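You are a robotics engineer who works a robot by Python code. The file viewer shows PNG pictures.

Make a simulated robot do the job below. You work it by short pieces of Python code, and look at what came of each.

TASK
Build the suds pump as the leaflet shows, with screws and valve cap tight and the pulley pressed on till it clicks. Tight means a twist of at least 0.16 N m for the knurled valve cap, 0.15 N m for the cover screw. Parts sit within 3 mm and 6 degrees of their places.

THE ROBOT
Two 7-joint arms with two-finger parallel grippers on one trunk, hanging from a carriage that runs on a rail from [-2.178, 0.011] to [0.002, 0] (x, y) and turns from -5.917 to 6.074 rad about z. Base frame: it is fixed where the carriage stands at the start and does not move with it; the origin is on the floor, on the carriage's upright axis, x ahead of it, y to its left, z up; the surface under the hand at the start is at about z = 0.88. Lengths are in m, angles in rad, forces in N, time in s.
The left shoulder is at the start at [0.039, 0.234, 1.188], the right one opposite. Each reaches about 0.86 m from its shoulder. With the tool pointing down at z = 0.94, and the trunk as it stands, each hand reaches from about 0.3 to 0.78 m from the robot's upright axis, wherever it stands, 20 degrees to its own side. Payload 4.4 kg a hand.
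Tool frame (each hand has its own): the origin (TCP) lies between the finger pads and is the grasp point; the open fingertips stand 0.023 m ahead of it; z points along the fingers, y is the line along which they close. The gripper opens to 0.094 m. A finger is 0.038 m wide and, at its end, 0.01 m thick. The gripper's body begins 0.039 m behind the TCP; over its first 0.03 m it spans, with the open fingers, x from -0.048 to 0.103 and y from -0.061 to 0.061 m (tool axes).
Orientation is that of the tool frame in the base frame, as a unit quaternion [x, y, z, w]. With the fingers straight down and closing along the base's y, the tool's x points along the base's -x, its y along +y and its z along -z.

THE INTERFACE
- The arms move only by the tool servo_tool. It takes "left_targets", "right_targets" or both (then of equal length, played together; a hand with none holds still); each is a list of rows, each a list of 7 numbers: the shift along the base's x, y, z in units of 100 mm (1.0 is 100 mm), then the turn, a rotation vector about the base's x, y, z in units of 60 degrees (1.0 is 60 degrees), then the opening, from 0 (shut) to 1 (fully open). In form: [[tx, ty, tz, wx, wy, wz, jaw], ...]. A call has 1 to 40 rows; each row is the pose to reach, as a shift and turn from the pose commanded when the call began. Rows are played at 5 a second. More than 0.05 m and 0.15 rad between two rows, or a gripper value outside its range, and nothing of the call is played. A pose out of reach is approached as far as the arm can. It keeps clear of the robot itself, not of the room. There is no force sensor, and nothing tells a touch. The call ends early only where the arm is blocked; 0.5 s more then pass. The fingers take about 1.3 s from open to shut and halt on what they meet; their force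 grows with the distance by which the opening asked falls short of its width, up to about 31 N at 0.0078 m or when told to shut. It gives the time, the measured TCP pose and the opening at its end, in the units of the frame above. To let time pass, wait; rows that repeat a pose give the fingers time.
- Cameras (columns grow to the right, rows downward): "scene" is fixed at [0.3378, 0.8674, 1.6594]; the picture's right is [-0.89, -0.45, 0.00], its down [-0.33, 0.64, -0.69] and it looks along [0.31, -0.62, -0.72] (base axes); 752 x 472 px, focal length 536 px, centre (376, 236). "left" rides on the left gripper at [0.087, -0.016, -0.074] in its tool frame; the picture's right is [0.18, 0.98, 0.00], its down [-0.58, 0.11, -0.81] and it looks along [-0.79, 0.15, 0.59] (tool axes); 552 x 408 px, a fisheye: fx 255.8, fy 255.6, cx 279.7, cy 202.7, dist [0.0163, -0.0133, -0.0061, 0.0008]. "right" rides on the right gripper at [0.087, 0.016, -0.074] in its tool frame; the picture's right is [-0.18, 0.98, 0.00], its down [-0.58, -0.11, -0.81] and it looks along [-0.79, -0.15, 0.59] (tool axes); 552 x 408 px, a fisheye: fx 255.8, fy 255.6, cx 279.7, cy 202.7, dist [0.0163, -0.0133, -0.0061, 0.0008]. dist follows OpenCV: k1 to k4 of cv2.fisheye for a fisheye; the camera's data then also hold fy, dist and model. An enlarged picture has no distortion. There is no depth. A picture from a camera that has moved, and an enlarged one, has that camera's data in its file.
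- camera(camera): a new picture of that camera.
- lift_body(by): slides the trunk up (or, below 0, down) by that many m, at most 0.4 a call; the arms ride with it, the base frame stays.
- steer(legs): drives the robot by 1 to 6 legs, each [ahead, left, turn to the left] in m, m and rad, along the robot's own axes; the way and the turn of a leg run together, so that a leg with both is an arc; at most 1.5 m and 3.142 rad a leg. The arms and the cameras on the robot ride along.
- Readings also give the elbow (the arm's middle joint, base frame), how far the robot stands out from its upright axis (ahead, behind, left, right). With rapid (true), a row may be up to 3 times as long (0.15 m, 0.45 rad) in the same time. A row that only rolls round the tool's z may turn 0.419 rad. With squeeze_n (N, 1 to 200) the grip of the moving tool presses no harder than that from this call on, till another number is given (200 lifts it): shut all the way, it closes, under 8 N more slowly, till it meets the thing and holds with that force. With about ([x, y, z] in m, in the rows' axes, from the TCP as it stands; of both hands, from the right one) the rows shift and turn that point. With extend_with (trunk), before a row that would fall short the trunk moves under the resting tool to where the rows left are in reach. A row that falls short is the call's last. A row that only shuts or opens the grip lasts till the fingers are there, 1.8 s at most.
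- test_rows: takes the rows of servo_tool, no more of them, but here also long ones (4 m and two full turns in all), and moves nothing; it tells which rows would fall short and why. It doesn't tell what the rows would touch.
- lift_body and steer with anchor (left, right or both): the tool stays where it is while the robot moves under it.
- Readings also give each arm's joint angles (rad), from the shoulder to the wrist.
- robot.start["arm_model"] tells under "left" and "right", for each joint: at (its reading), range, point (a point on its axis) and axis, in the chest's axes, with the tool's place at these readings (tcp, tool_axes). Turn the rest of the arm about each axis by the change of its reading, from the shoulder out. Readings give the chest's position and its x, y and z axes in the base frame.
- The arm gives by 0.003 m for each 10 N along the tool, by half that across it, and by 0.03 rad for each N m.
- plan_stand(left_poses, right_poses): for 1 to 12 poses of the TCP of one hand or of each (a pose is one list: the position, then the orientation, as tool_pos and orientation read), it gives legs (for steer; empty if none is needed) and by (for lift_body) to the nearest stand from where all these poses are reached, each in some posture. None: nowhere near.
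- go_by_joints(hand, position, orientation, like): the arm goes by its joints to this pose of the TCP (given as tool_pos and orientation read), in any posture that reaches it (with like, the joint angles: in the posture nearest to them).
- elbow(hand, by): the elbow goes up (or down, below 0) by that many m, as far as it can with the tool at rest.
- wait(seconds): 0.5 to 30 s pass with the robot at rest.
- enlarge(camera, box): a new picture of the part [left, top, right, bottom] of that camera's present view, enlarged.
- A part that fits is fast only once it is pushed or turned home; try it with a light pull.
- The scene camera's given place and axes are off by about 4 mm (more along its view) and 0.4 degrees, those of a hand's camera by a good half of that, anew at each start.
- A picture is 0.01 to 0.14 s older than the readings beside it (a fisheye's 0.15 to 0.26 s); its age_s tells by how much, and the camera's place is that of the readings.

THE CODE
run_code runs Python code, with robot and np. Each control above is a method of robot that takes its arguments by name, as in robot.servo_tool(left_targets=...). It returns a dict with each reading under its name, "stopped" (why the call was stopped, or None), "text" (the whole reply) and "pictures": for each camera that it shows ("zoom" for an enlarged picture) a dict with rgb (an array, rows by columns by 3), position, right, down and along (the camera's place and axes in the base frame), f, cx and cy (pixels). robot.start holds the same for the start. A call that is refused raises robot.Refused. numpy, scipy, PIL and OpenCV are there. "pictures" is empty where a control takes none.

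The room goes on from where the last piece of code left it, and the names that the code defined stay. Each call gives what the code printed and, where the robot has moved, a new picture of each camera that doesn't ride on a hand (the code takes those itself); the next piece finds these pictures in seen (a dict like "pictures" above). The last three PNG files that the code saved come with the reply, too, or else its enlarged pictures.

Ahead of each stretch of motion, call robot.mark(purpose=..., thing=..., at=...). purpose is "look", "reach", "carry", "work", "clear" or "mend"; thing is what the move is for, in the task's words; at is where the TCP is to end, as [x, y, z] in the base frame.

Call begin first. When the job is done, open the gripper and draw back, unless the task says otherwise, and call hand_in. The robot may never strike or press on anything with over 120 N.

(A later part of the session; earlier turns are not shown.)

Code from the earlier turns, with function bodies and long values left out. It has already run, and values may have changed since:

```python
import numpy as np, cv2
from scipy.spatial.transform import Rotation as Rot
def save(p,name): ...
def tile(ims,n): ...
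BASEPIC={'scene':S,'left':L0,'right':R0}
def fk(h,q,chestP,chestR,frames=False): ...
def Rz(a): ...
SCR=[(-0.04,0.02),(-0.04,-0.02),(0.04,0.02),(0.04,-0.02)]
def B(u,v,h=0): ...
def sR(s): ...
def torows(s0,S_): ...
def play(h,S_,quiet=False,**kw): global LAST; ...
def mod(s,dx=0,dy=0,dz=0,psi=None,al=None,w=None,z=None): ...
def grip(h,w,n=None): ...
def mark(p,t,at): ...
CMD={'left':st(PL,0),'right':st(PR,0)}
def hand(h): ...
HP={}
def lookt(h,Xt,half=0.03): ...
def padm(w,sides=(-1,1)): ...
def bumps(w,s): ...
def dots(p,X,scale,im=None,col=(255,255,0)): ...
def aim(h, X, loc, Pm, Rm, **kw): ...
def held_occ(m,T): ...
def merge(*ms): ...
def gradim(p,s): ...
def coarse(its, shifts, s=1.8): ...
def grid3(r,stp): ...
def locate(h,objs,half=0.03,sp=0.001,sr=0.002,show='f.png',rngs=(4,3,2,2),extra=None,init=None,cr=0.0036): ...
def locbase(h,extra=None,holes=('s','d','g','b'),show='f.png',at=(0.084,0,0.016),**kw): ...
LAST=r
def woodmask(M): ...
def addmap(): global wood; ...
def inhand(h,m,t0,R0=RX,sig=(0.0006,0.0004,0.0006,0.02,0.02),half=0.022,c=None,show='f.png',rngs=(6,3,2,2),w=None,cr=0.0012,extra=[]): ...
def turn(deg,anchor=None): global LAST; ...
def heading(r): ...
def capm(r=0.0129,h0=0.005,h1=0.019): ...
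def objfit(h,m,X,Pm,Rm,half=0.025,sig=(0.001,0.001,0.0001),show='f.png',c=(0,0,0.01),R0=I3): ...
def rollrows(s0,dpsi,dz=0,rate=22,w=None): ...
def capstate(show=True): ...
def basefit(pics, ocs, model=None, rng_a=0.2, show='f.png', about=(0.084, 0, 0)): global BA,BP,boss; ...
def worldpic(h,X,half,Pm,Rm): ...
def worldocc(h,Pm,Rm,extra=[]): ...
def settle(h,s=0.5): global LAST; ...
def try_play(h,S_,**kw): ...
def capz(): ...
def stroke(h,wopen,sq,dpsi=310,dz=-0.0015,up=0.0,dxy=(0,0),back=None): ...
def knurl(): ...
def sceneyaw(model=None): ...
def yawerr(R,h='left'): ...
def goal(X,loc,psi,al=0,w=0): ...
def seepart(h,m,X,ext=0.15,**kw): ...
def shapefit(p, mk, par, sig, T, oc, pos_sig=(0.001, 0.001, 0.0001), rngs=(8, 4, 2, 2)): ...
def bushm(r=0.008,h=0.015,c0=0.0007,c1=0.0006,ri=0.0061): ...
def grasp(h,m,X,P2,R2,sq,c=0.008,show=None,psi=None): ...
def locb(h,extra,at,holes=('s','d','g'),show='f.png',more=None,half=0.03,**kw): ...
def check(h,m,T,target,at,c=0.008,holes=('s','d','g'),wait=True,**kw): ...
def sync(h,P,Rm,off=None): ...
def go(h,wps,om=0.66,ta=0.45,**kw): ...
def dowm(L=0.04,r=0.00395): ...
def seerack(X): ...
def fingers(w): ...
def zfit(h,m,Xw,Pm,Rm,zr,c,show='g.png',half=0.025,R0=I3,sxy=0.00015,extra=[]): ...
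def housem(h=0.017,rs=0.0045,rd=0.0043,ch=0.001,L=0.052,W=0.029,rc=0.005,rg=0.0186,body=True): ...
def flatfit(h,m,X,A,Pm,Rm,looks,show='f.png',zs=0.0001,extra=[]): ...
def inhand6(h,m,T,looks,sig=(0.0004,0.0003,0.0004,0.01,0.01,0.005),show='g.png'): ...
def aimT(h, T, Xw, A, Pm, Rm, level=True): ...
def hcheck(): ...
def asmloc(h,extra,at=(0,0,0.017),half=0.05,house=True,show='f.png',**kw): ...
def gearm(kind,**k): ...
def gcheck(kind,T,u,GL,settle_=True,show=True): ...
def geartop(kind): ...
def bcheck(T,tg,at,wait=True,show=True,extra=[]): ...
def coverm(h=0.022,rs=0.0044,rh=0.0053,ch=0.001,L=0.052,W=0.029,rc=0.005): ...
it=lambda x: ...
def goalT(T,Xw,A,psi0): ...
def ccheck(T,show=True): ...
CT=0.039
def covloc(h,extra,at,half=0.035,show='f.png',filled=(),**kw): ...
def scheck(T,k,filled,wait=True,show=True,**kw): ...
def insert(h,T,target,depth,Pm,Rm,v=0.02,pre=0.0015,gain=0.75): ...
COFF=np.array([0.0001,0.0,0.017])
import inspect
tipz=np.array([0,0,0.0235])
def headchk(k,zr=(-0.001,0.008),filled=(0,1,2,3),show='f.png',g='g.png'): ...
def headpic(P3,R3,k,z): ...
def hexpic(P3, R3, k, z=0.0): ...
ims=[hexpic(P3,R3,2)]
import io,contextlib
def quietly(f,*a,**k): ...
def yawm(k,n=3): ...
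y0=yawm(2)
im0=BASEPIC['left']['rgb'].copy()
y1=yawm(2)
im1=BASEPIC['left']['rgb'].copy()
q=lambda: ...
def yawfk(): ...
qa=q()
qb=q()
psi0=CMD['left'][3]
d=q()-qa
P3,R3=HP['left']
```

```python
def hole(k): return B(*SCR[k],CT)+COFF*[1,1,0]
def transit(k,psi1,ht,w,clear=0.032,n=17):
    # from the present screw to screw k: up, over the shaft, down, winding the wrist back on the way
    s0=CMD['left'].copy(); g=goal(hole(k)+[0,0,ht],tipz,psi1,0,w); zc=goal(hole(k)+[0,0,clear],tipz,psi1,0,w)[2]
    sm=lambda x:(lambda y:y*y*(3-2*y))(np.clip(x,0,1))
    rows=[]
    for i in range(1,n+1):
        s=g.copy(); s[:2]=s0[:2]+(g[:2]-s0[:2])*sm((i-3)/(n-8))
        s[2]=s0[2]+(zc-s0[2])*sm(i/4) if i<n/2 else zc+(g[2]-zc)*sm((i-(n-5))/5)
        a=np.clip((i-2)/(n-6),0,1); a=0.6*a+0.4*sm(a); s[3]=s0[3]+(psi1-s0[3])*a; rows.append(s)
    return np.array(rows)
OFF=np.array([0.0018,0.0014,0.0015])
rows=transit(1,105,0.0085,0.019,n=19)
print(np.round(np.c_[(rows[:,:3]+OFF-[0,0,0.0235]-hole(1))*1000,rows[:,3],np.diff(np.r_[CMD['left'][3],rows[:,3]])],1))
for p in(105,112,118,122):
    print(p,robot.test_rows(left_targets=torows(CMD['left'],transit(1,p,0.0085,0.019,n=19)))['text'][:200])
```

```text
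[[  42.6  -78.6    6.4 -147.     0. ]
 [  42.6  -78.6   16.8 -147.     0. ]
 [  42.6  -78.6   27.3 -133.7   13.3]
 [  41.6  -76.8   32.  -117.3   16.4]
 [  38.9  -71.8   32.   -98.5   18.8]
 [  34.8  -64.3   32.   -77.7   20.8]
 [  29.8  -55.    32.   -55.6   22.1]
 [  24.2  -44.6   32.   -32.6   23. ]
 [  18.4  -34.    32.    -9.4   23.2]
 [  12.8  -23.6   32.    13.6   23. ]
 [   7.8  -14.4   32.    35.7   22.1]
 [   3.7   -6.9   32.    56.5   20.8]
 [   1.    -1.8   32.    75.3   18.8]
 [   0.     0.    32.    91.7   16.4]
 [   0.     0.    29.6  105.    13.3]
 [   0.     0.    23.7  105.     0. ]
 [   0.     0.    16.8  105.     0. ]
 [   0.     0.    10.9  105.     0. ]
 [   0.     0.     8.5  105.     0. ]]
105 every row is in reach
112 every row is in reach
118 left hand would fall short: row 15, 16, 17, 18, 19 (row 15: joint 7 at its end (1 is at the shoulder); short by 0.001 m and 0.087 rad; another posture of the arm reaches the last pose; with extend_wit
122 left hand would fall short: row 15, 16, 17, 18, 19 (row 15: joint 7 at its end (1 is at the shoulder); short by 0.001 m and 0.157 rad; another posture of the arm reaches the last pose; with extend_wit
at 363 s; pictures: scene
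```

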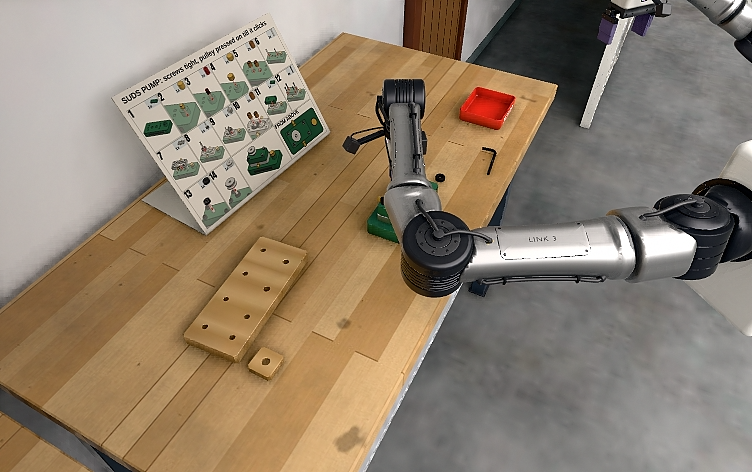

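```python
mark('reach','cover screw',hole(1)+[0,0,0.032])
grip('left',0.02)
rows=transit(1,109,0.0085,0.02,n=19)
r=play('left',rows,rapid=True); settle('left')
P3,R3,x=headchk(1,(0.003,0.008))
```

```text
left rows 1 t 363.6 read-cmd [1.1 1.5 1.5] fk-cmd [0.5 1.6 1.1] rot [1.4 2.5 2.4] w 0.0196 q [ 1.4   1.29 -1.22  1.71  1.55 -1.76 -1.48] el [0.5  0.35 1.07] zc 1.083
left rows 19 t 367.9 read-cmd [0.9 1.1 1.6] fk-cmd [0.2 0.8 2.7] rot [ 4.9 -3.5  3.8] w 0.0196 q [ 1.28  1.54 -1.12  1.9   1.61 -1.73  2.95] el [0.44 0.42 1.09] zc 1.085
left rows 0 t 368.4 read-cmd [0.8 1.2 1.5] fk-cmd [0.1 0.9 2.1] rot [ 4.9 -3.5  3.8] w 0.0196 q [ 1.28  1.54 -1.12  1.9   1.61 -1.73  2.94] el [0.44 0.42 1.09] zc 1.085
  n 369 med|e| 0.15 sd [0.07 0.08 0.1  1.85 1.14 0.88]
  vis-read [ 0.7  0.2 -0.8]  vis-cmd [1.05 1.2  0.9 ] [ 6.9 -4.6  5.8]
tip-head [-0.65 -0.03  7.9 ] yawerr 5.8
  n 69 med|e| 0.41 sd [0.1  0.18 0.22]
  seat offset [-0.12 -0.12  5.16]
at 368 s; pictures: scene, f.png, g.png
```

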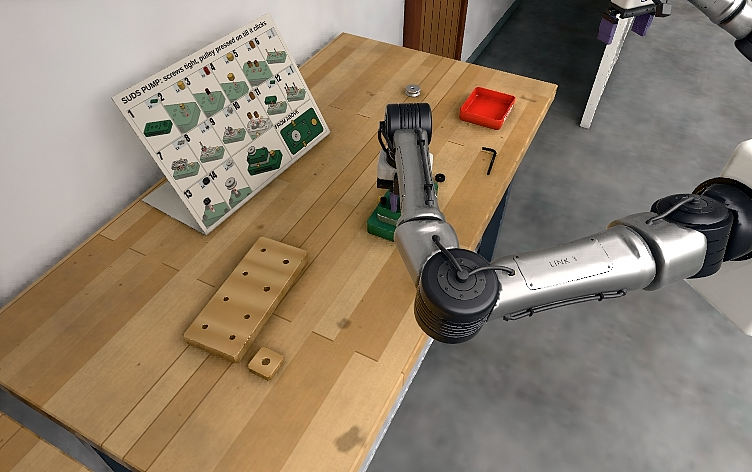

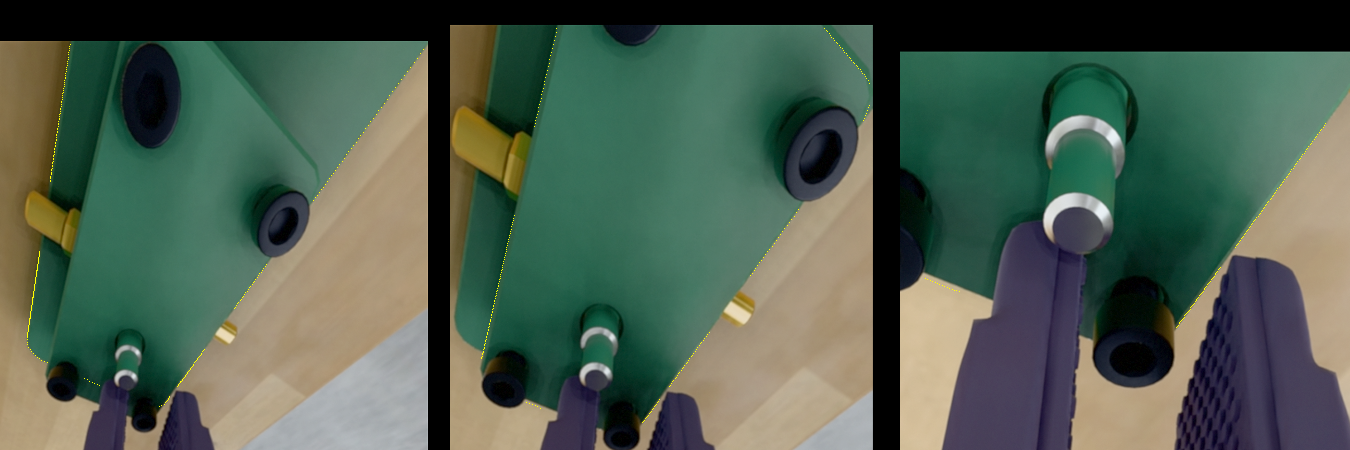

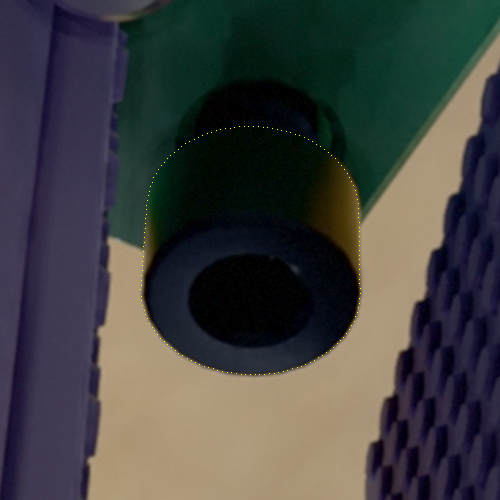

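```python
mark('work','cover screw',hole(1)+[0,0,0.028])
grip('left',0,6); settle('left')
ya=yawm(1); za=CMD['left'][2]; ra=np.array(LAST['left_tool_pos']) if 'left_tool_pos' in LAST else None
play('left',[mod(CMD['left'],dz=-0.002,dx=0.0002),mod(CMD['left'],dz=-0.004,dx=0.0003)])
yb=yawm(1,1)
settle('left'); yc=yawm(1)
print('moved mm',(yb[2]-ya[2])-4,(yc[2]-ya[2])-4)
P3,R3,x=headchk(1,(0.003,0.008),show=None)
```

```text
left rows 1 t 370.0 read-cmd [1.2 1.4 1.4] fk-cmd [0.5 0.9 2.1] rot [ 6.5 -4.6  3.8] w 0.0125 q [ 1.28  1.54 -1.12  1.9   1.61 -1.73  2.94] el [0.44 0.42 1.09] zc 1.085
left rows 0 t 370.5 read-cmd [1.2 1.4 1.4] fk-cmd [0.3 1.1 2.1] rot [ 4.9 -3.5  3.8] w 0.0125 q [ 1.28  1.54 -1.12  1.9   1.61 -1.73  2.94] el [0.44 0.42 1.09] zc 1.085
[ 1.38  1.36  0.77  6.66 -4.96  5.39] [0.   0.01 0.   0.22 0.08 0.04] [1.283, 1.538, -1.119, 1.902, 1.611, -1.731, 2.944]
left rows 2 t 371.1 read-cmd [0.9 1.5 5.2] fk-cmd [0.2 1.1 6.5] rot [ 3.3 -2.3  2.2] w 0.0126 q [ 1.28  1.54 -1.12  1.9   1.61 -1.73  2.94] el [0.44 0.42 1.09] zc 1.086
[ 1.08  1.4   4.73  5.45 -5.38  5.35] [0. 0. 0. 0. 0. 0.] [1.281, 1.539, -1.117, 1.902, 1.613, -1.728, 2.943]
left rows 0 t 371.6 read-cmd [-0.   1.4  3.2] fk-cmd [0.1 1.  3.4] rot [ 4.4 -0.7  3.8] w 0.0128 q [ 1.28  1.54 -1.12  1.9   1.61 -1.72  2.94] el [0.44 0.42 1.09] zc 1.085
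[ 1.17  2.25  4.42  5.35 -2.65  4.69] [0.   0.01 0.   0.16 0.14 0.21] [1.278, 1.539, -1.121, 1.901, 1.611, -1.723, 2.941]
moved mm -0.04812363707329048 -0.3537062009723737
  n 352 med|e| 0.17 sd [0.06 0.08 0.08 1.74 1.07 0.88]
  vis-read [1.3 1.  1.5]  vis-cmd [1.15 2.24 4.43] [ 5.8 -2.7  4.8]
tip-head [-0.28  0.97  7.43] yawerr 4.8
  n 48 med|e| 0.18 sd [0.11 0.17 0.23]
  seat offset [0.09 0.18 5.89]
at 372 s; pictures: scene, g.png
```

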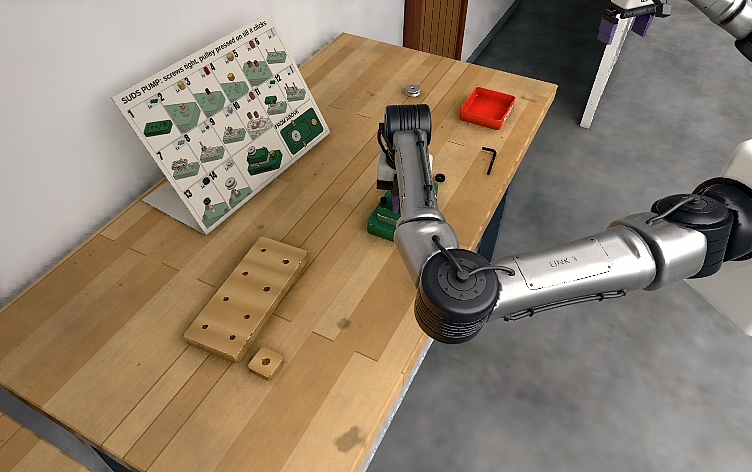

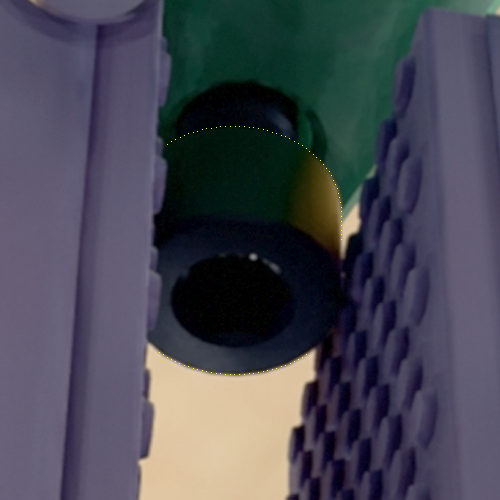

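```python
settle('left'); yd=yawm(1); print('moved',(yd[2]-ya[2])-4)
P3,R3,x=headchk(1,(0.003,0.008),show=None,g=None)
```

```text
left rows 0 t 372.1 read-cmd [-0.   1.4  3.2] fk-cmd [0.2 1.  3.5] rot [ 4.4 -0.7  3.8] w 0.0125 q [ 1.28  1.54 -1.12  1.9   1.61 -1.72  2.94] el [0.44 0.42 1.09] zc 1.085
[ 1.16  1.25  1.91  4.85 -3.47  4.85] [0.01 0.   0.01 0.03 0.06 0.08] [1.278, 1.539, -1.121, 1.901, 1.611, -1.723, 2.941]
moved -2.8599196361517647
  n 340 med|e| 0.17 sd [0.07 0.08 0.1  1.89 1.11 0.87]
  vis-read [ 1.3  0.  -1. ]  vis-cmd [1.16 1.26 1.92] [ 4.8 -3.4  4.9]
tip-head [-0.26 -0.03  4.92] yawerr 4.9
  n 46 med|e| 0.29 sd [0.12 0.18 0.23]
  seat offset [-0.12 -0.43  5.47]
at 372 s; pictures: scene, 1457_zoom.png, 1458_zoom.png, 1459_zoom.png
```

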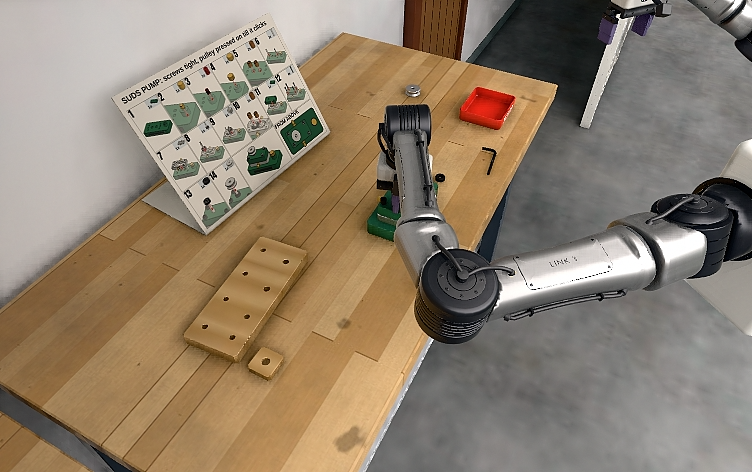

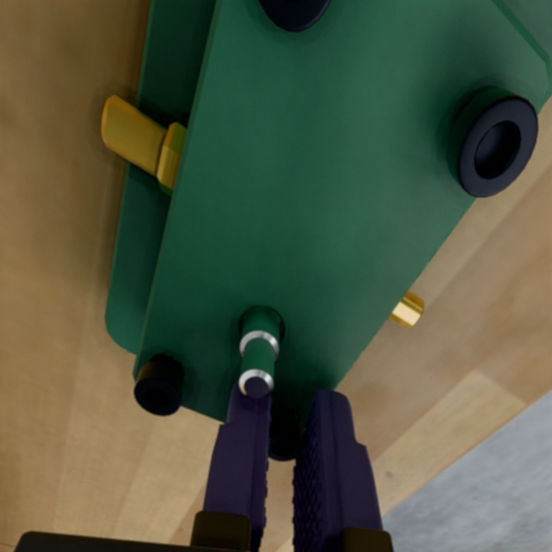

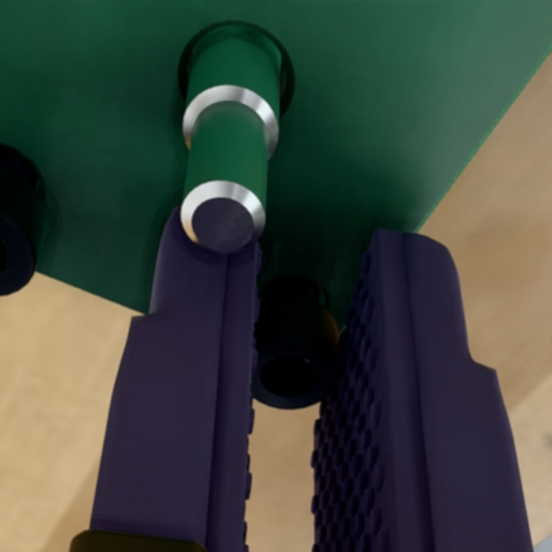

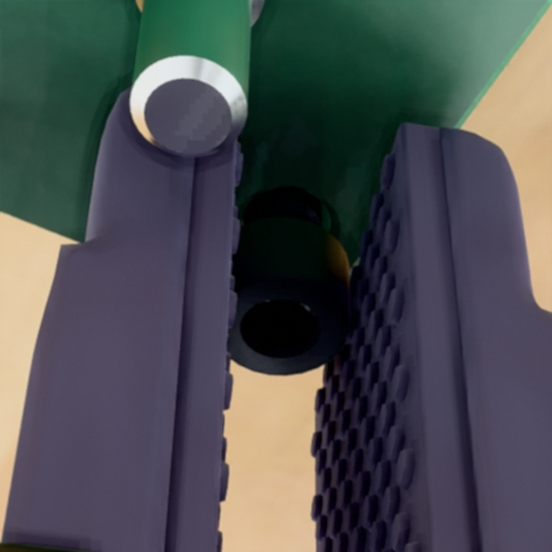

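```python
grip('left',0,200)
rows=rollrows(CMD['left'],-333,dz=0.0,rate=23)
print(robot.test_rows(left_targets=torows(CMD['left'],np.array(rows)))['text'])
play('left',rows); settle('left')
P3,R3,x=headchk(1,(0.003,0.006),show=None)
ya=yawm(1)
```

```text
left rows 1 t 373.0 read-cmd [0.1 1.4 3.2] fk-cmd [0.1 1.1 3.6] rot [-1.6  1.2  5. ] w 0.0119 q [ 1.28  1.54 -1.12  1.9   1.61 -1.72  2.94] el [0.44 0.42 1.09] zc 1.085
every row is in reach
left rows 16 t 376.6 read-cmd [0.8 0.2 2.2] fk-cmd [1.4 1.9 1.8] rot [ 4.1  4.8 -2.7] w 0.0118 q [ 1.08  1.53 -0.92  1.9   1.61 -1.74 -2.88] el [0.44 0.42 1.08] zc 1.085
left rows 0 t 377.1 read-cmd [0.8 0.1 2.2] fk-cmd [1.4 2.  1.8] rot [ 4.1  4.8 -5.3] w 0.0118 q [ 1.08  1.53 -0.92  1.9   1.61 -1.74 -2.88] el [0.44 0.42 1.09] zc 1.085
  n 286 med|e| 0.21 sd [0.12 0.07 0.08 1.18 1.76 0.99]
  vis-read [ 0.9  1.  -0.4]  vis-cmd [2.04 1.86 1.57] [ 5.3  8.9 -4.8]
tip-head [0.33 0.59 4.57] yawerr -4.8
  n 30 med|e| 0.75 sd [0.25 0.14 0.29]
  seat offset [0.38 0.37 4.92]
[ 2.05  1.87  1.57  5.23  8.94 -4.86] [0.01 0.   0.   0.08 0.   0.09] [1.082, 1.531, -0.92, 1.895, 1.607, -1.737, -2.88]
at 377 s; pictures: scene, g.png
```

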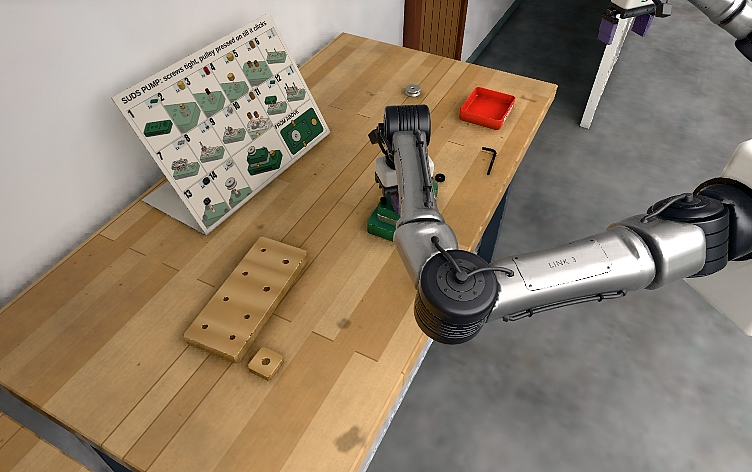

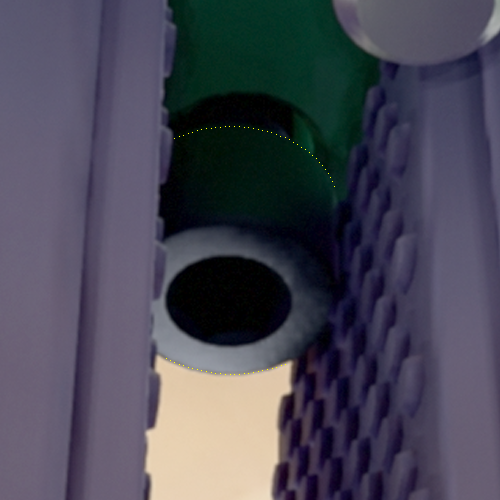

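```python
s0=CMD['left'].copy()
play('left',[mod(s0,dz=-0.002),mod(s0,dz=-0.005),mod(s0,dz=-0.0075)]); settle('left')
yb=yawm(1,1); print('moved',(yb[2]-ya[2])-7.5)
settle('left'); yc=yawm(1,1); print('moved',(yc[2]-ya[2])-7.5,'force N',(yc[2]-ya[2])/0.3)
P3,R3,x=headchk(1,(0.003,0.006),show=None)
```

```text
left rows 3 t 377.9 read-cmd [0.7 0.9 8.1] fk-cmd [1.4 1.9 7.8] rot [-0.4  4.5 -2.7] w 0.0120 q [ 1.08  1.54 -0.92  1.9   1.61 -1.72 -2.88] el [0.44 0.42 1.09] zc 1.085
left rows 0 t 378.4 read-cmd [0.7 0.9 7.8] fk-cmd [1.4 2.  7.7] rot [-0.4  4.5 -2.7] w 0.0117 q [ 1.08  1.54 -0.92  1.9   1.61 -1.72 -2.88] el [0.44 0.42 1.09] zc 1.085
[ 2.46  1.57  7.01  0.42  7.61 -5.25] [0. 0. 0. 0. 0. 0.] [1.075, 1.536, -0.922, 1.899, 1.607, -1.723, -2.882]
moved -2.066394019815725
left rows 0 t 378.9 read-cmd [0.7 0.9 7.8] fk-cmd [1.4 2.  7.7] rot [-0.4  4.5 -2.7] w 0.0117 q [ 1.08  1.54 -0.92  1.9   1.61 -1.72 -2.88] el [0.44 0.42 1.09] zc 1.085
[ 2.46  1.56  6.95  0.19  7.07 -5.26] [0. 0. 0. 0. 0. 0.] [1.075, 1.536, -0.922, 1.899, 1.607, -1.723, -2.88]
moved -2.1231459227017346 force N 17.92284692432755
  n 297 med|e| 0.18 sd [0.11 0.07 0.08 1.25 1.77 1.06]
  vis-read [ 1.8  0.2 -0.6]  vis-cmd [2.45 1.56 6.95] [ 0.1  7.1 -5. ]
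tip-head [0.78 0.16 2.45] yawerr -5.0
  n 21 med|e| 0.65 sd [0.27 0.17 0.28]
  seat offset [0.26 0.32 4.9 ]
at 379 s; pictures: scene, g.png
```

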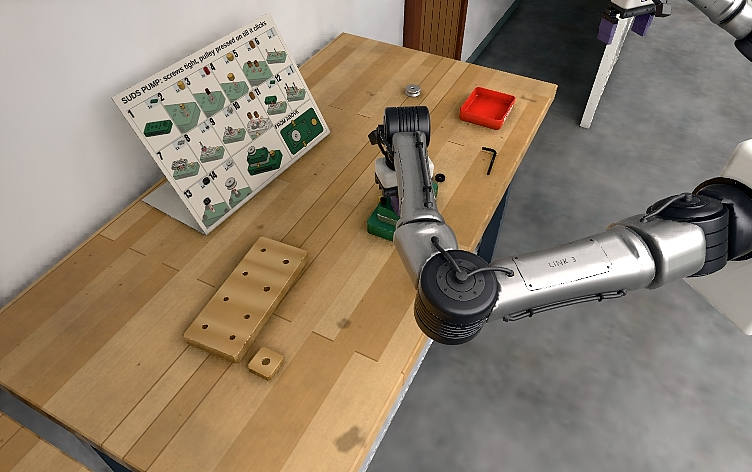

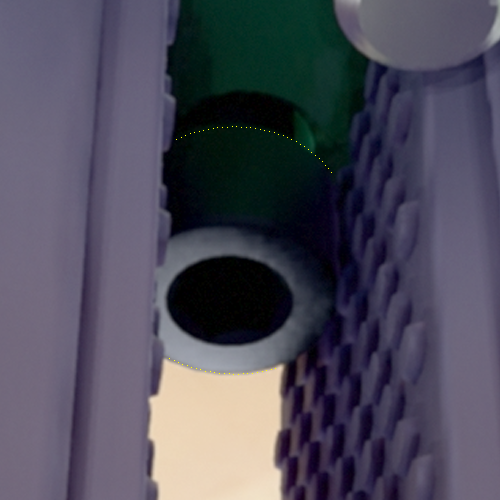

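```python
def nstroke(k,ht,dpsi=333,back=333,w=0.0178,lift=0.0115,sq=200,dz=-0.0011):
    # one more stroke on a screw beside the shaft: open, lift, wind back, lower, grip, turn
    z=lambda h_:hole(k)[2]+h_+0.0235-OFF[2]
    grip('left',w); s=CMD['left'].copy(); rows=[]
    if lift: rows=[mod(s,z=(s[2]+z(lift))/2),mod(s,z=z(lift))]; s=rows[-1]
    rows+=rollrows(s,back,dz=0 if lift else z(ht)-s[2],rate=23); s=rows[-1]
    if lift: rows+=[mod(s,z=z(ht)+0.002),mod(s,z=z(ht))]
    play('left',rows,quiet=True); grip('left',0,sq)
    play('left',rollrows(CMD['left'],-dpsi,dz=dz,rate=23),quiet=True)
OFF=np.array([0.0016,0.0015,0.0012])
play('left',[mod(CMD['left'],dz=0.003),mod(CMD['left'],dz=0.0057)])
nstroke(1,0.005); settle('left')
P3,R3,x=headchk(1,(0.002,0.0045),show=None)
```

```text
left rows 2 t 379.6 read-cmd [0.7 0.8 2.1] fk-cmd [1.7 1.6 1.6] rot [2.2 5.6 1. ] w 0.0117 q [ 1.08  1.53 -0.92  1.9   1.61 -1.73 -2.88] el [0.44 0.42 1.08] zc 1.085
left rows 1 t 380.4 read-cmd [0.6 0.8 2.2] fk-cmd [1.2 1.8 1.4] rot [ 4.8 -4.1  1. ] w 0.0179 q [ 1.08  1.53 -0.92  1.9   1.6  -1.73 -2.87] el [0.44 0.42 1.08] zc 1.085
left rows 1 t 385.5 read-cmd [0.2 2.4 2. ] fk-cmd [0.3 1.7 2.1] rot [-0.5  2.8  3.8] w 0.0119 q [ 0.94  1.53 -0.77  1.9   1.6  -1.74  2.94] el [0.44 0.42 1.09] zc 1.085
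left rows 0 t 389.6 read-cmd [1.7 0.1 1.3] fk-cmd [1.6 2.2 2.4] rot [2.6 1.1 1. ] w 0.0118 q [ 0.82  1.52 -0.65  1.9   1.6  -1.74 -2.88] el [0.44 0.42 1.08] zc 1.086
  n 289 med|e| 0.18 sd [0.11 0.07 0.08 1.01 1.78 1.02]
  vis-read [ 0.4  0.6 -0. ]  vis-cmd [1.78 2.1  1.87] [ 3.8  4.2 -0.2]
tip-head [0.18 0.78 4.57] yawerr -0.2
  n 20 med|e| 0.45 sd [0.25 0.18 0.36]
  seat offset [0.   0.05 1.78]
at 390 s; pictures: scene, g.png
```

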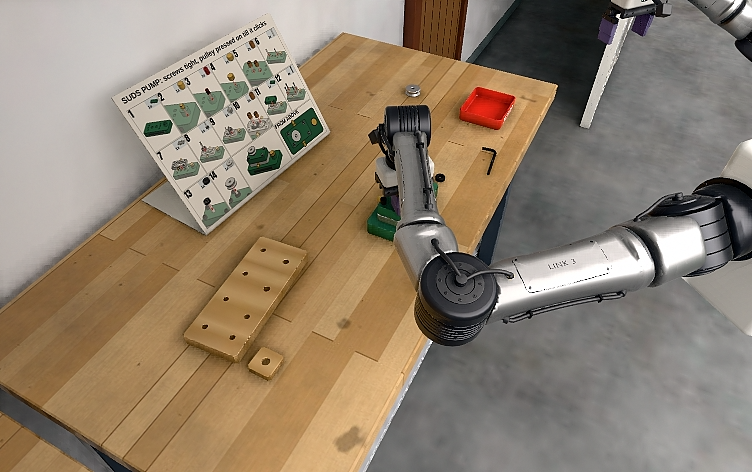

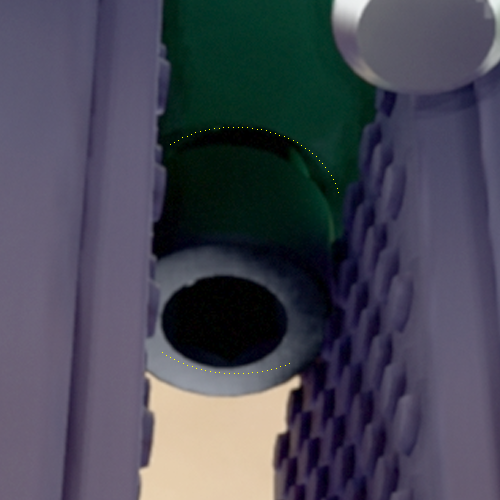

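```python
OFF=np.array([0.0016,0.0015,0.0015])
nstroke(1,0.005); nstroke(1,0.0048); nstroke(1,0.0046,dz=-0.0008); settle('left')
P3,R3,x=headchk(1,(-0.0008,0.0015),show=None)
save(tile([hexpic(P3,R3,1),headpic(P3,R3,1,0)[76:476,76:476]],2),'f.png'); sceneyaw()
```

```text
left rows 1 t 390.3 read-cmd [2.3 2.  2.1] fk-cmd [2.7 2.9 2.6] rot [ 3.7 -1.5  1. ] w 0.0181 q [ 0.82  1.52 -0.65  1.9   1.6  -1.74 -2.88] el [0.44 0.42 1.08] zc 1.086
left rows 1 t 395.4 read-cmd [0.8 0.5 2. ] fk-cmd [0.8 0.6 1.9] rot [-2.8 -0.5 -0.6] w 0.0118 q [ 0.75  1.52 -0.58  1.9   1.59 -1.74  2.94] el [0.44 0.42 1.08] zc 1.088
left rows 1 t 401.1 read-cmd [1.7 0.1 3.2] fk-cmd [1.7 0.3 2.7] rot [0.7 1.9 3.6] w 0.0178 q [ 0.68  1.51 -0.5   1.9   1.59 -1.75 -2.88] el [0.44 0.42 1.08] zc 1.088
left rows 1 t 406.3 read-cmd [1.6 1.8 3.5] fk-cmd [0.8 0.5 2.8] rot [-0.5  2.8  3.8] w 0.0110 q [ 0.68  1.52 -0.51  1.9   1.59 -1.74  2.94] el [0.44 0.42 1.08] zc 1.090
left rows 1 t 410.6 read-cmd [0.7 0.2 2.3] fk-cmd [0.9 0.3 2.5] rot [ 3.7 -1.5 -0.9] w 0.0178 q [ 0.62  1.51 -0.45  1.9   1.58 -1.75 -2.88] el [0.44 0.42 1.08] zc 1.090
left rows 1 t 415.8 read-cmd [0.7 0.4 1.7] fk-cmd [0.9 0.7 2.2] rot [1.2 1.6 2.2] w 0.0119 q [ 0.6   1.51 -0.42  1.9   1.58 -1.76  2.94] el [0.44 0.42 1.08] zc 1.090
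left rows 0 t 419.9 read-cmd [1.  0.  1.9] fk-cmd [1.3 0.3 2.9] rot [ 2.6  1.1 -0.9] w 0.0106 q [ 0.56  1.5  -0.38  1.9   1.57 -1.76 -2.88] el [0.44 0.42 1.07] zc 1.090
  n 287 med|e| 0.18 sd [0.12 0.07 0.09 1.23 1.8  0.99]
  vis-read [ 1.   1.2 -0.7]  vis-cmd [2.16 1.72 1.51] [ 2.6  3.3 -1.9]
tip-head [0.58 0.38 3.81] yawerr -1.9
  n 19 med|e| 0.44 sd [0.26 0.16 0.29]
  seat offset [0.27 0.37 1.07]
  base by scene: shift [-0.1  0. ] turn 0.11 deg
at 420 s; pictures: scene, g.png, f.png
```

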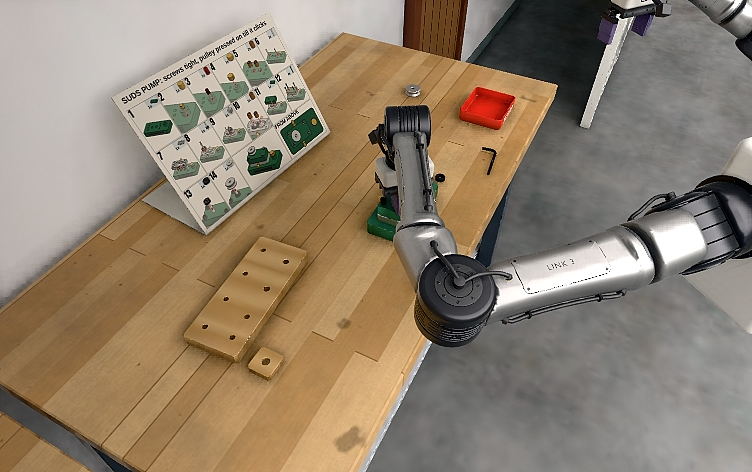

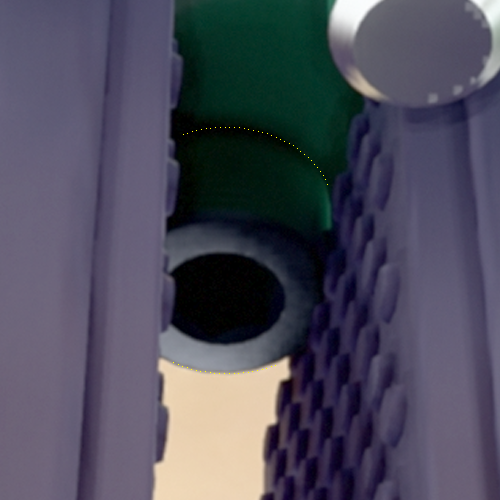

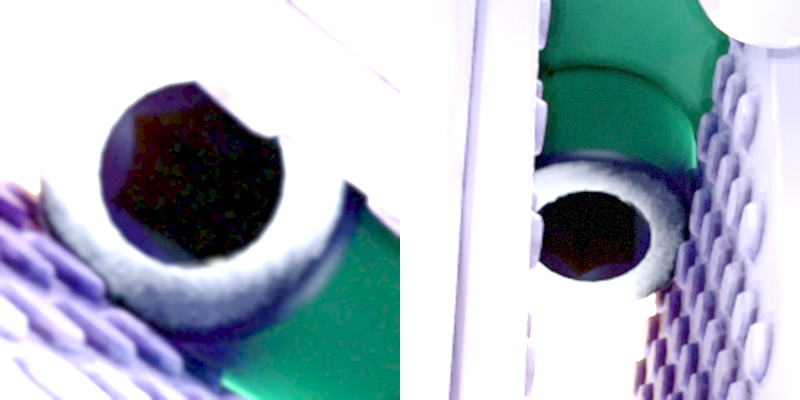

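```python
ims=[hexpic(P3,R3,1),headpic(P3,R3,1,0)[76:476,76:476]]
nstroke(1,0.004,dpsi=270,back=270,dz=-0.0005); settle('left')
P3,R3,x=headchk(1,(-0.0008,0.0015),show=None,g=None)
save(tile(ims+[hexpic(P3,R3,1),headpic(P3,R3,1,0)[76:476,76:476]],4),'f.png')
```

```text
left rows 1 t 420.6 read-cmd [1.  0.  1.9] fk-cmd [ 1.3 -0.1  2.4] rot [ 2.6  1.1 -0.9] w 0.0175 q [ 0.56  1.5  -0.38  1.9   1.57 -1.76 -2.88] el [0.44 0.42 1.07] zc 1.090
left rows 1 t 425.0 read-cmd [0.9 2.  2.7] fk-cmd [-0.1  0.2  2.7] rot [0.  0.  0.9] w 0.0119 q [ 0.55  1.51 -0.38  1.91  1.57 -1.75  1.84] el [0.44 0.42 1.08] zc 1.092
left rows 0 t 428.5 read-cmd [ 0.4 -0.1  1.8] fk-cmd [2.2 0.8 2.7] rot [-3.4 -3.  -0.9] w 0.0107 q [ 0.53  1.5  -0.36  1.9   1.57 -1.75 -2.88] el [0.44 0.42 1.08] zc 1.092
  n 278 med|e| 0.19 sd [0.12 0.07 0.08 1.07 1.81 1.02]
  vis-read [1.2 0.6 0.1]  vis-cmd [2.6  1.36 2.18] [-2.2  1.6 -1.8]
tip-head [ 1.06 -0.09  4.18] yawerr -1.8
  n 22 med|e| 0.53 sd [0.26 0.15 0.3 ]
  seat offset [0.29 0.38 1.  ]
at 428 s; pictures: scene, f.png
```

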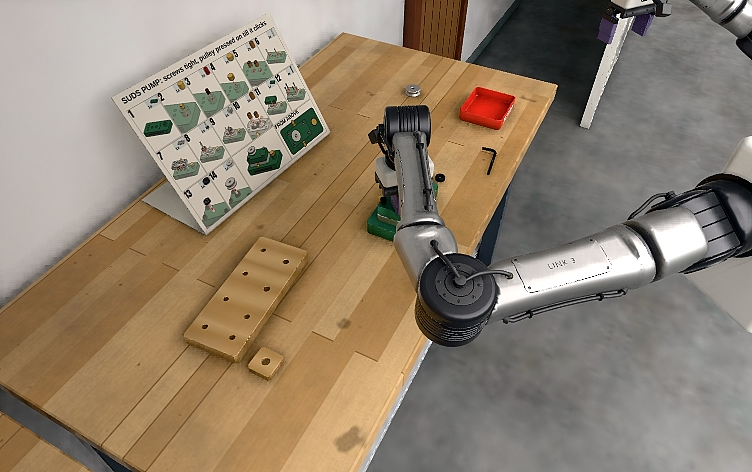

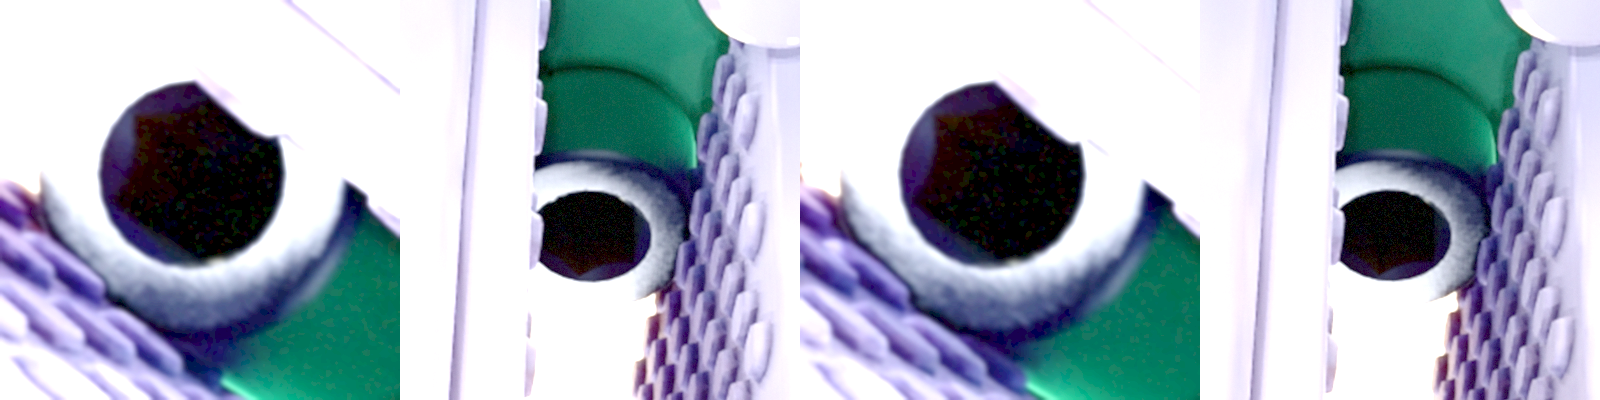

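```python
mark('reach','cover screw',hole(0)+[0,0,0.03])
OFF=np.array([0.0016,0.0014,0.0013])
rows=transit(0,108,0.0065,0.0178,n=23); print(np.abs(np.diff(rows[:,3])).max())
t=robot.test_rows(left_targets=torows(CMD['left'],rows))['text']; print(t)
assert 'every row' in t
grip('left',0.0178)
r=play('left',rows,rapid=True); settle('left')
P3,R3,x=headchk(0,(0.003,0.008))
```

```text
23.421778953796036
every row is in reach
left rows 1 t 429.3 read-cmd [2.4 0.9 2. ] fk-cmd [3.1 2.2 2.8] rot [5.2 2.2 1. ] w 0.0177 q [ 0.54  1.5  -0.36  1.9   1.57 -1.76 -2.88] el [0.44 0.42 1.07] zc 1.092
left rows 23 t 434.3 read-cmd [0.5 3.4 1.4] fk-cmd [0.9 1.1 1.9] rot [-1.6  1.2 -3.2] w 0.0177 q [ 0.73  1.4  -0.47  1.74  1.48 -1.85  2.82] el [0.46 0.4  1.05] zc 1.089
left rows 0 t 434.8 read-cmd [0.5 3.4 1.5] fk-cmd [1.  1.5 2.1] rot [-2.8 -0.4 -3.2] w 0.0177 q [ 0.73  1.4  -0.47  1.74  1.48 -1.85  2.82] el [0.46 0.4  1.05] zc 1.089
  n 371 med|e| 0.14 sd [0.14 0.04 0.16 1.04 2.08 0.62]
  vis-read [ 1.7 -0.3 -0.2]  vis-cmd [2.33 2.03 1.35] [ 0.9 -1.4 -3.6]
tip-head [0.76 0.65 6.55] yawerr -3.6
  n 76 med|e| 0.32 sd [0.09 0.17 0.22]
  seat offset [ 0.46 -0.25  6.17]
at 435 s; pictures: scene, f.png, g.png
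```

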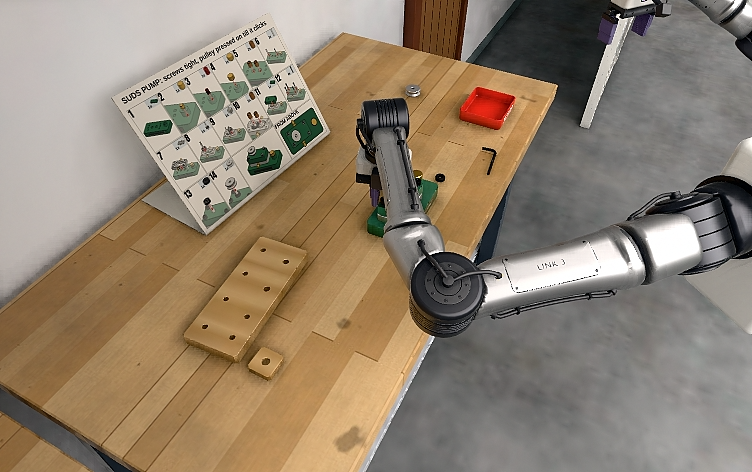

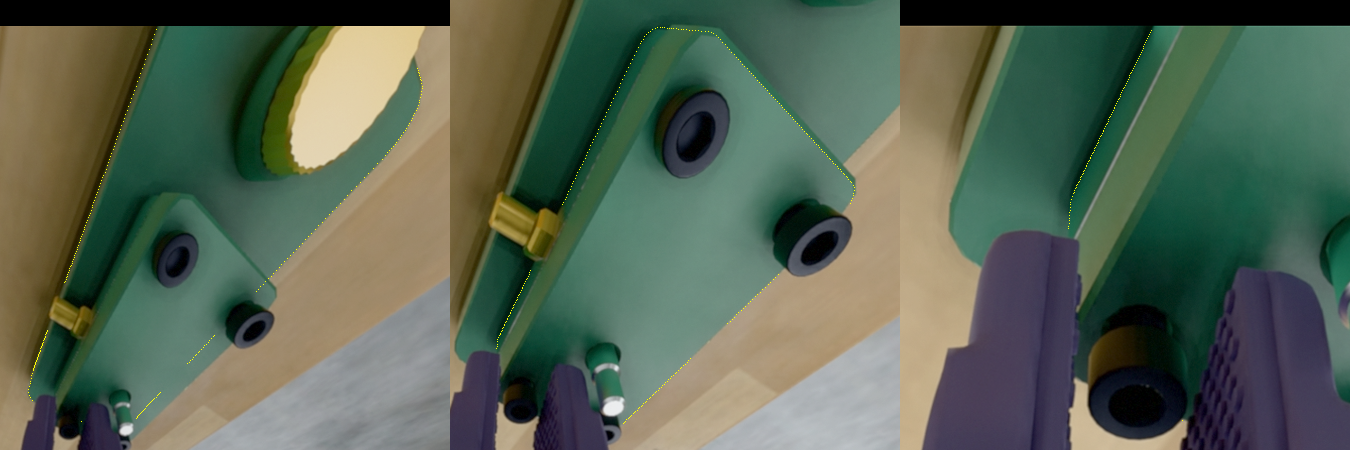

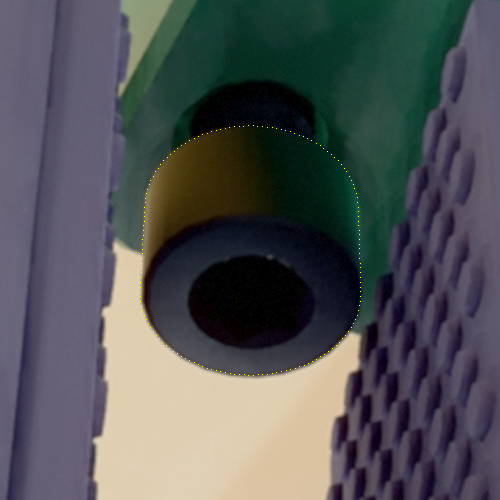

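```python
mark('work','cover screw',hole(0)+[0,0,0.027])
grip('left',0,12)
play('left',rollrows(CMD['left'],-326,dz=-0.0013,rate=23)); settle('left')
P3,R3,x=headchk(0,(0.0035,0.0065),show=None)
```

```text
left rows 1 t 436.2 read-cmd [0.2 3.3 1.5] fk-cmd [0.1 0.8 1.6] rot [-1.6  1.2  4. ] w 0.0118 q [ 0.73  1.4  -0.47  1.74  1.49 -1.86  2.82] el [0.46 0.4  1.05] zc 1.089
left rows 16 t 439.9 read-cmd [1.2 2.5 2. ] fk-cmd [1.  1.3 2.4] rot [-0.7 -1.9 -3. ] w 0.0118 q [ 0.76  1.41 -0.52  1.75  1.49 -1.83 -2.87] el [0.46 0.4  1.06] zc 1.091
left rows 0 t 440.4 read-cmd [1.2 2.5 2. ] fk-cmd [1.  1.3 2.3] rot [-0.7 -1.9 -0.5] w 0.0118 q [ 0.76  1.41 -0.52  1.75  1.49 -1.83 -2.87] el [0.46 0.4  1.06] zc 1.091
  n 268 med|e| 0.17 sd [0.14 0.12 0.14 1.47 2.26 0.99]
  vis-read [ 1.1  0.5 -0.8]  vis-cmd [1.86 2.26 1.21] [-0.  -2.6 -3. ]
tip-head [0.32 0.86 5.11] yawerr -3.0
  n 19 med|e| 0.73 sd [0.25 0.18 0.3 ]
  seat offset [0.09 0.12 4.37]
at 440 s; pictures: scene, g.png
```

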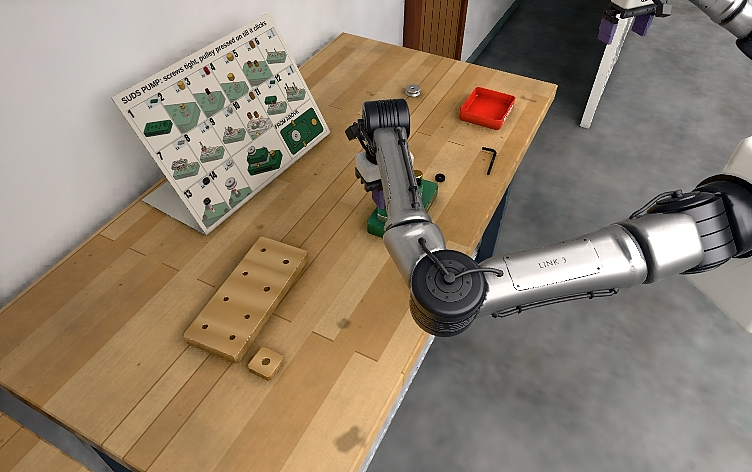

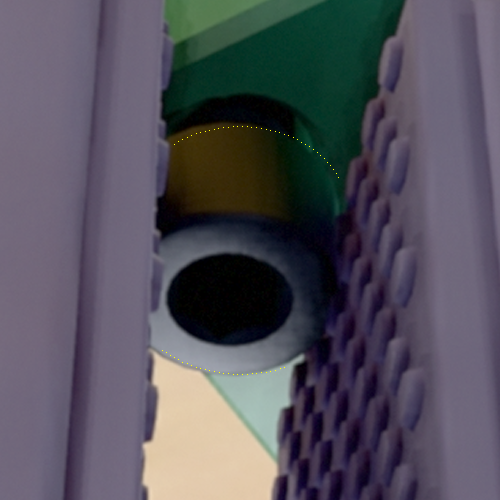

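```python
ims=[hexpic(P3,R3,0,0.0043)]
for ht,z in((0.005,0.0032),(0.005,0.002),(0.0048,0.0009),(0.0044,0.0)):
    nstroke(0,ht,dz=-0.0011 if z else -0.0008)
    if not z: settle('left')
    P3,R3,x=quietly(headchk,0,(z-0.001,z+0.0013),show=None); print(np.round(x*1000,2),np.round((P3+R3@tipz-hole(0))*1000,2)); ims.append(hexpic(P3,R3,0,z))
save(tile(ims+[headpic(P3,R3,0,0)[76:476,76:476]],3),'f.png'); sceneyaw()
```

```text
left rows 1 t 441.0 read-cmd [1.7 3.  3.2] fk-cmd [1.9 1.8 2.3] rot [-0.7 -1.9 -0.5] w 0.0179 q [ 0.76  1.41 -0.52  1.75  1.49 -1.83 -2.87] el [0.46 0.4  1.06] zc 1.091
left rows 1 t 445.9 read-cmd [0.4 1.4 2.3] fk-cmd [0.8 2.4 3. ] rot [ 0.5  4.4 -1.6] w 0.0120 q [ 0.72  1.4  -0.46  1.74  1.48 -1.85  2.94] el [0.46 0.4  1.05] zc 1.092
[-0.02 -0.03  2.07] [ 0.8  -0.55  3.67]
left rows 1 t 450.5 read-cmd [0.  2.  2.1] fk-cmd [0.8 1.7 2.9] rot [0.  0.  1.4] w 0.0181 q [ 0.74  1.4  -0.5   1.75  1.49 -1.83 -2.86] el [0.46 0.4  1.05] zc 1.092
left rows 1 t 455.8 read-cmd [0.7 1.4 2.4] fk-cmd [0.9 2.1 3.4] rot [2.1 3.4 2.8] w 0.0107 q [ 0.7   1.39 -0.44  1.74  1.48 -1.86  2.94] el [0.46 0.4  1.05] zc 1.092
[ 0.08 -0.2   1.13] [-0.01  0.05  4.06]
left rows 1 t 460.1 read-cmd [1.2 0.6 1.9] fk-cmd [0.6 1.1 1.7] rot [ 1.9 -0.7  1.4] w 0.0179 q [ 0.73  1.4  -0.49  1.75  1.48 -1.84 -2.87] el [0.46 0.4  1.05] zc 1.092
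left rows 1 t 465.2 read-cmd [0.8 0.9 2.3] fk-cmd [1.7 0.3 0.7] rot [-0.6  2.8  2.8] w 0.0121 q [ 0.7   1.38 -0.44  1.74  1.47 -1.87  2.94] el [0.46 0.4  1.05] zc 1.089
[-0.02  0.01 -0.3 ] [ 2.56 -1.92  1.87]
left rows 1 t 469.5 read-cmd [-0.2  3.5  3.7] fk-cmd [1.6 1.9 3.1] rot [-0.1 -6.3 -3. ] w 0.0181 q [ 0.75  1.41 -0.51  1.75  1.49 -1.83 -2.87] el [0.46 0.4  1.06] zc 1.091
left rows 1 t 474.8 read-cmd [0.6 1.8 1.3] fk-cmd [ 0.8 -0.9  2.3] rot [-1.7  1.1  2.8] w 0.0105 q [ 0.74  1.39 -0.47  1.74  1.48 -1.86  2.94] el [0.46 0.4  1.04] zc 1.087
left rows 0 t 478.9 read-cmd [1.2 0.9 1.8] fk-cmd [ 1.7 -0.7  0.8] rot [ 6.3 -0.1  3.3] w 0.0107 q [ 0.78  1.4  -0.53  1.74  1.49 -1.84 -2.86] el [0.46 0.4  1.05] zc 1.087
[0.09 0.04 0.55] [1.02 0.17 3.94]
  base by scene: shift [-0.1  0. ] turn 0.09 deg
at 479 s; pictures: scene, g.png, f.png
```

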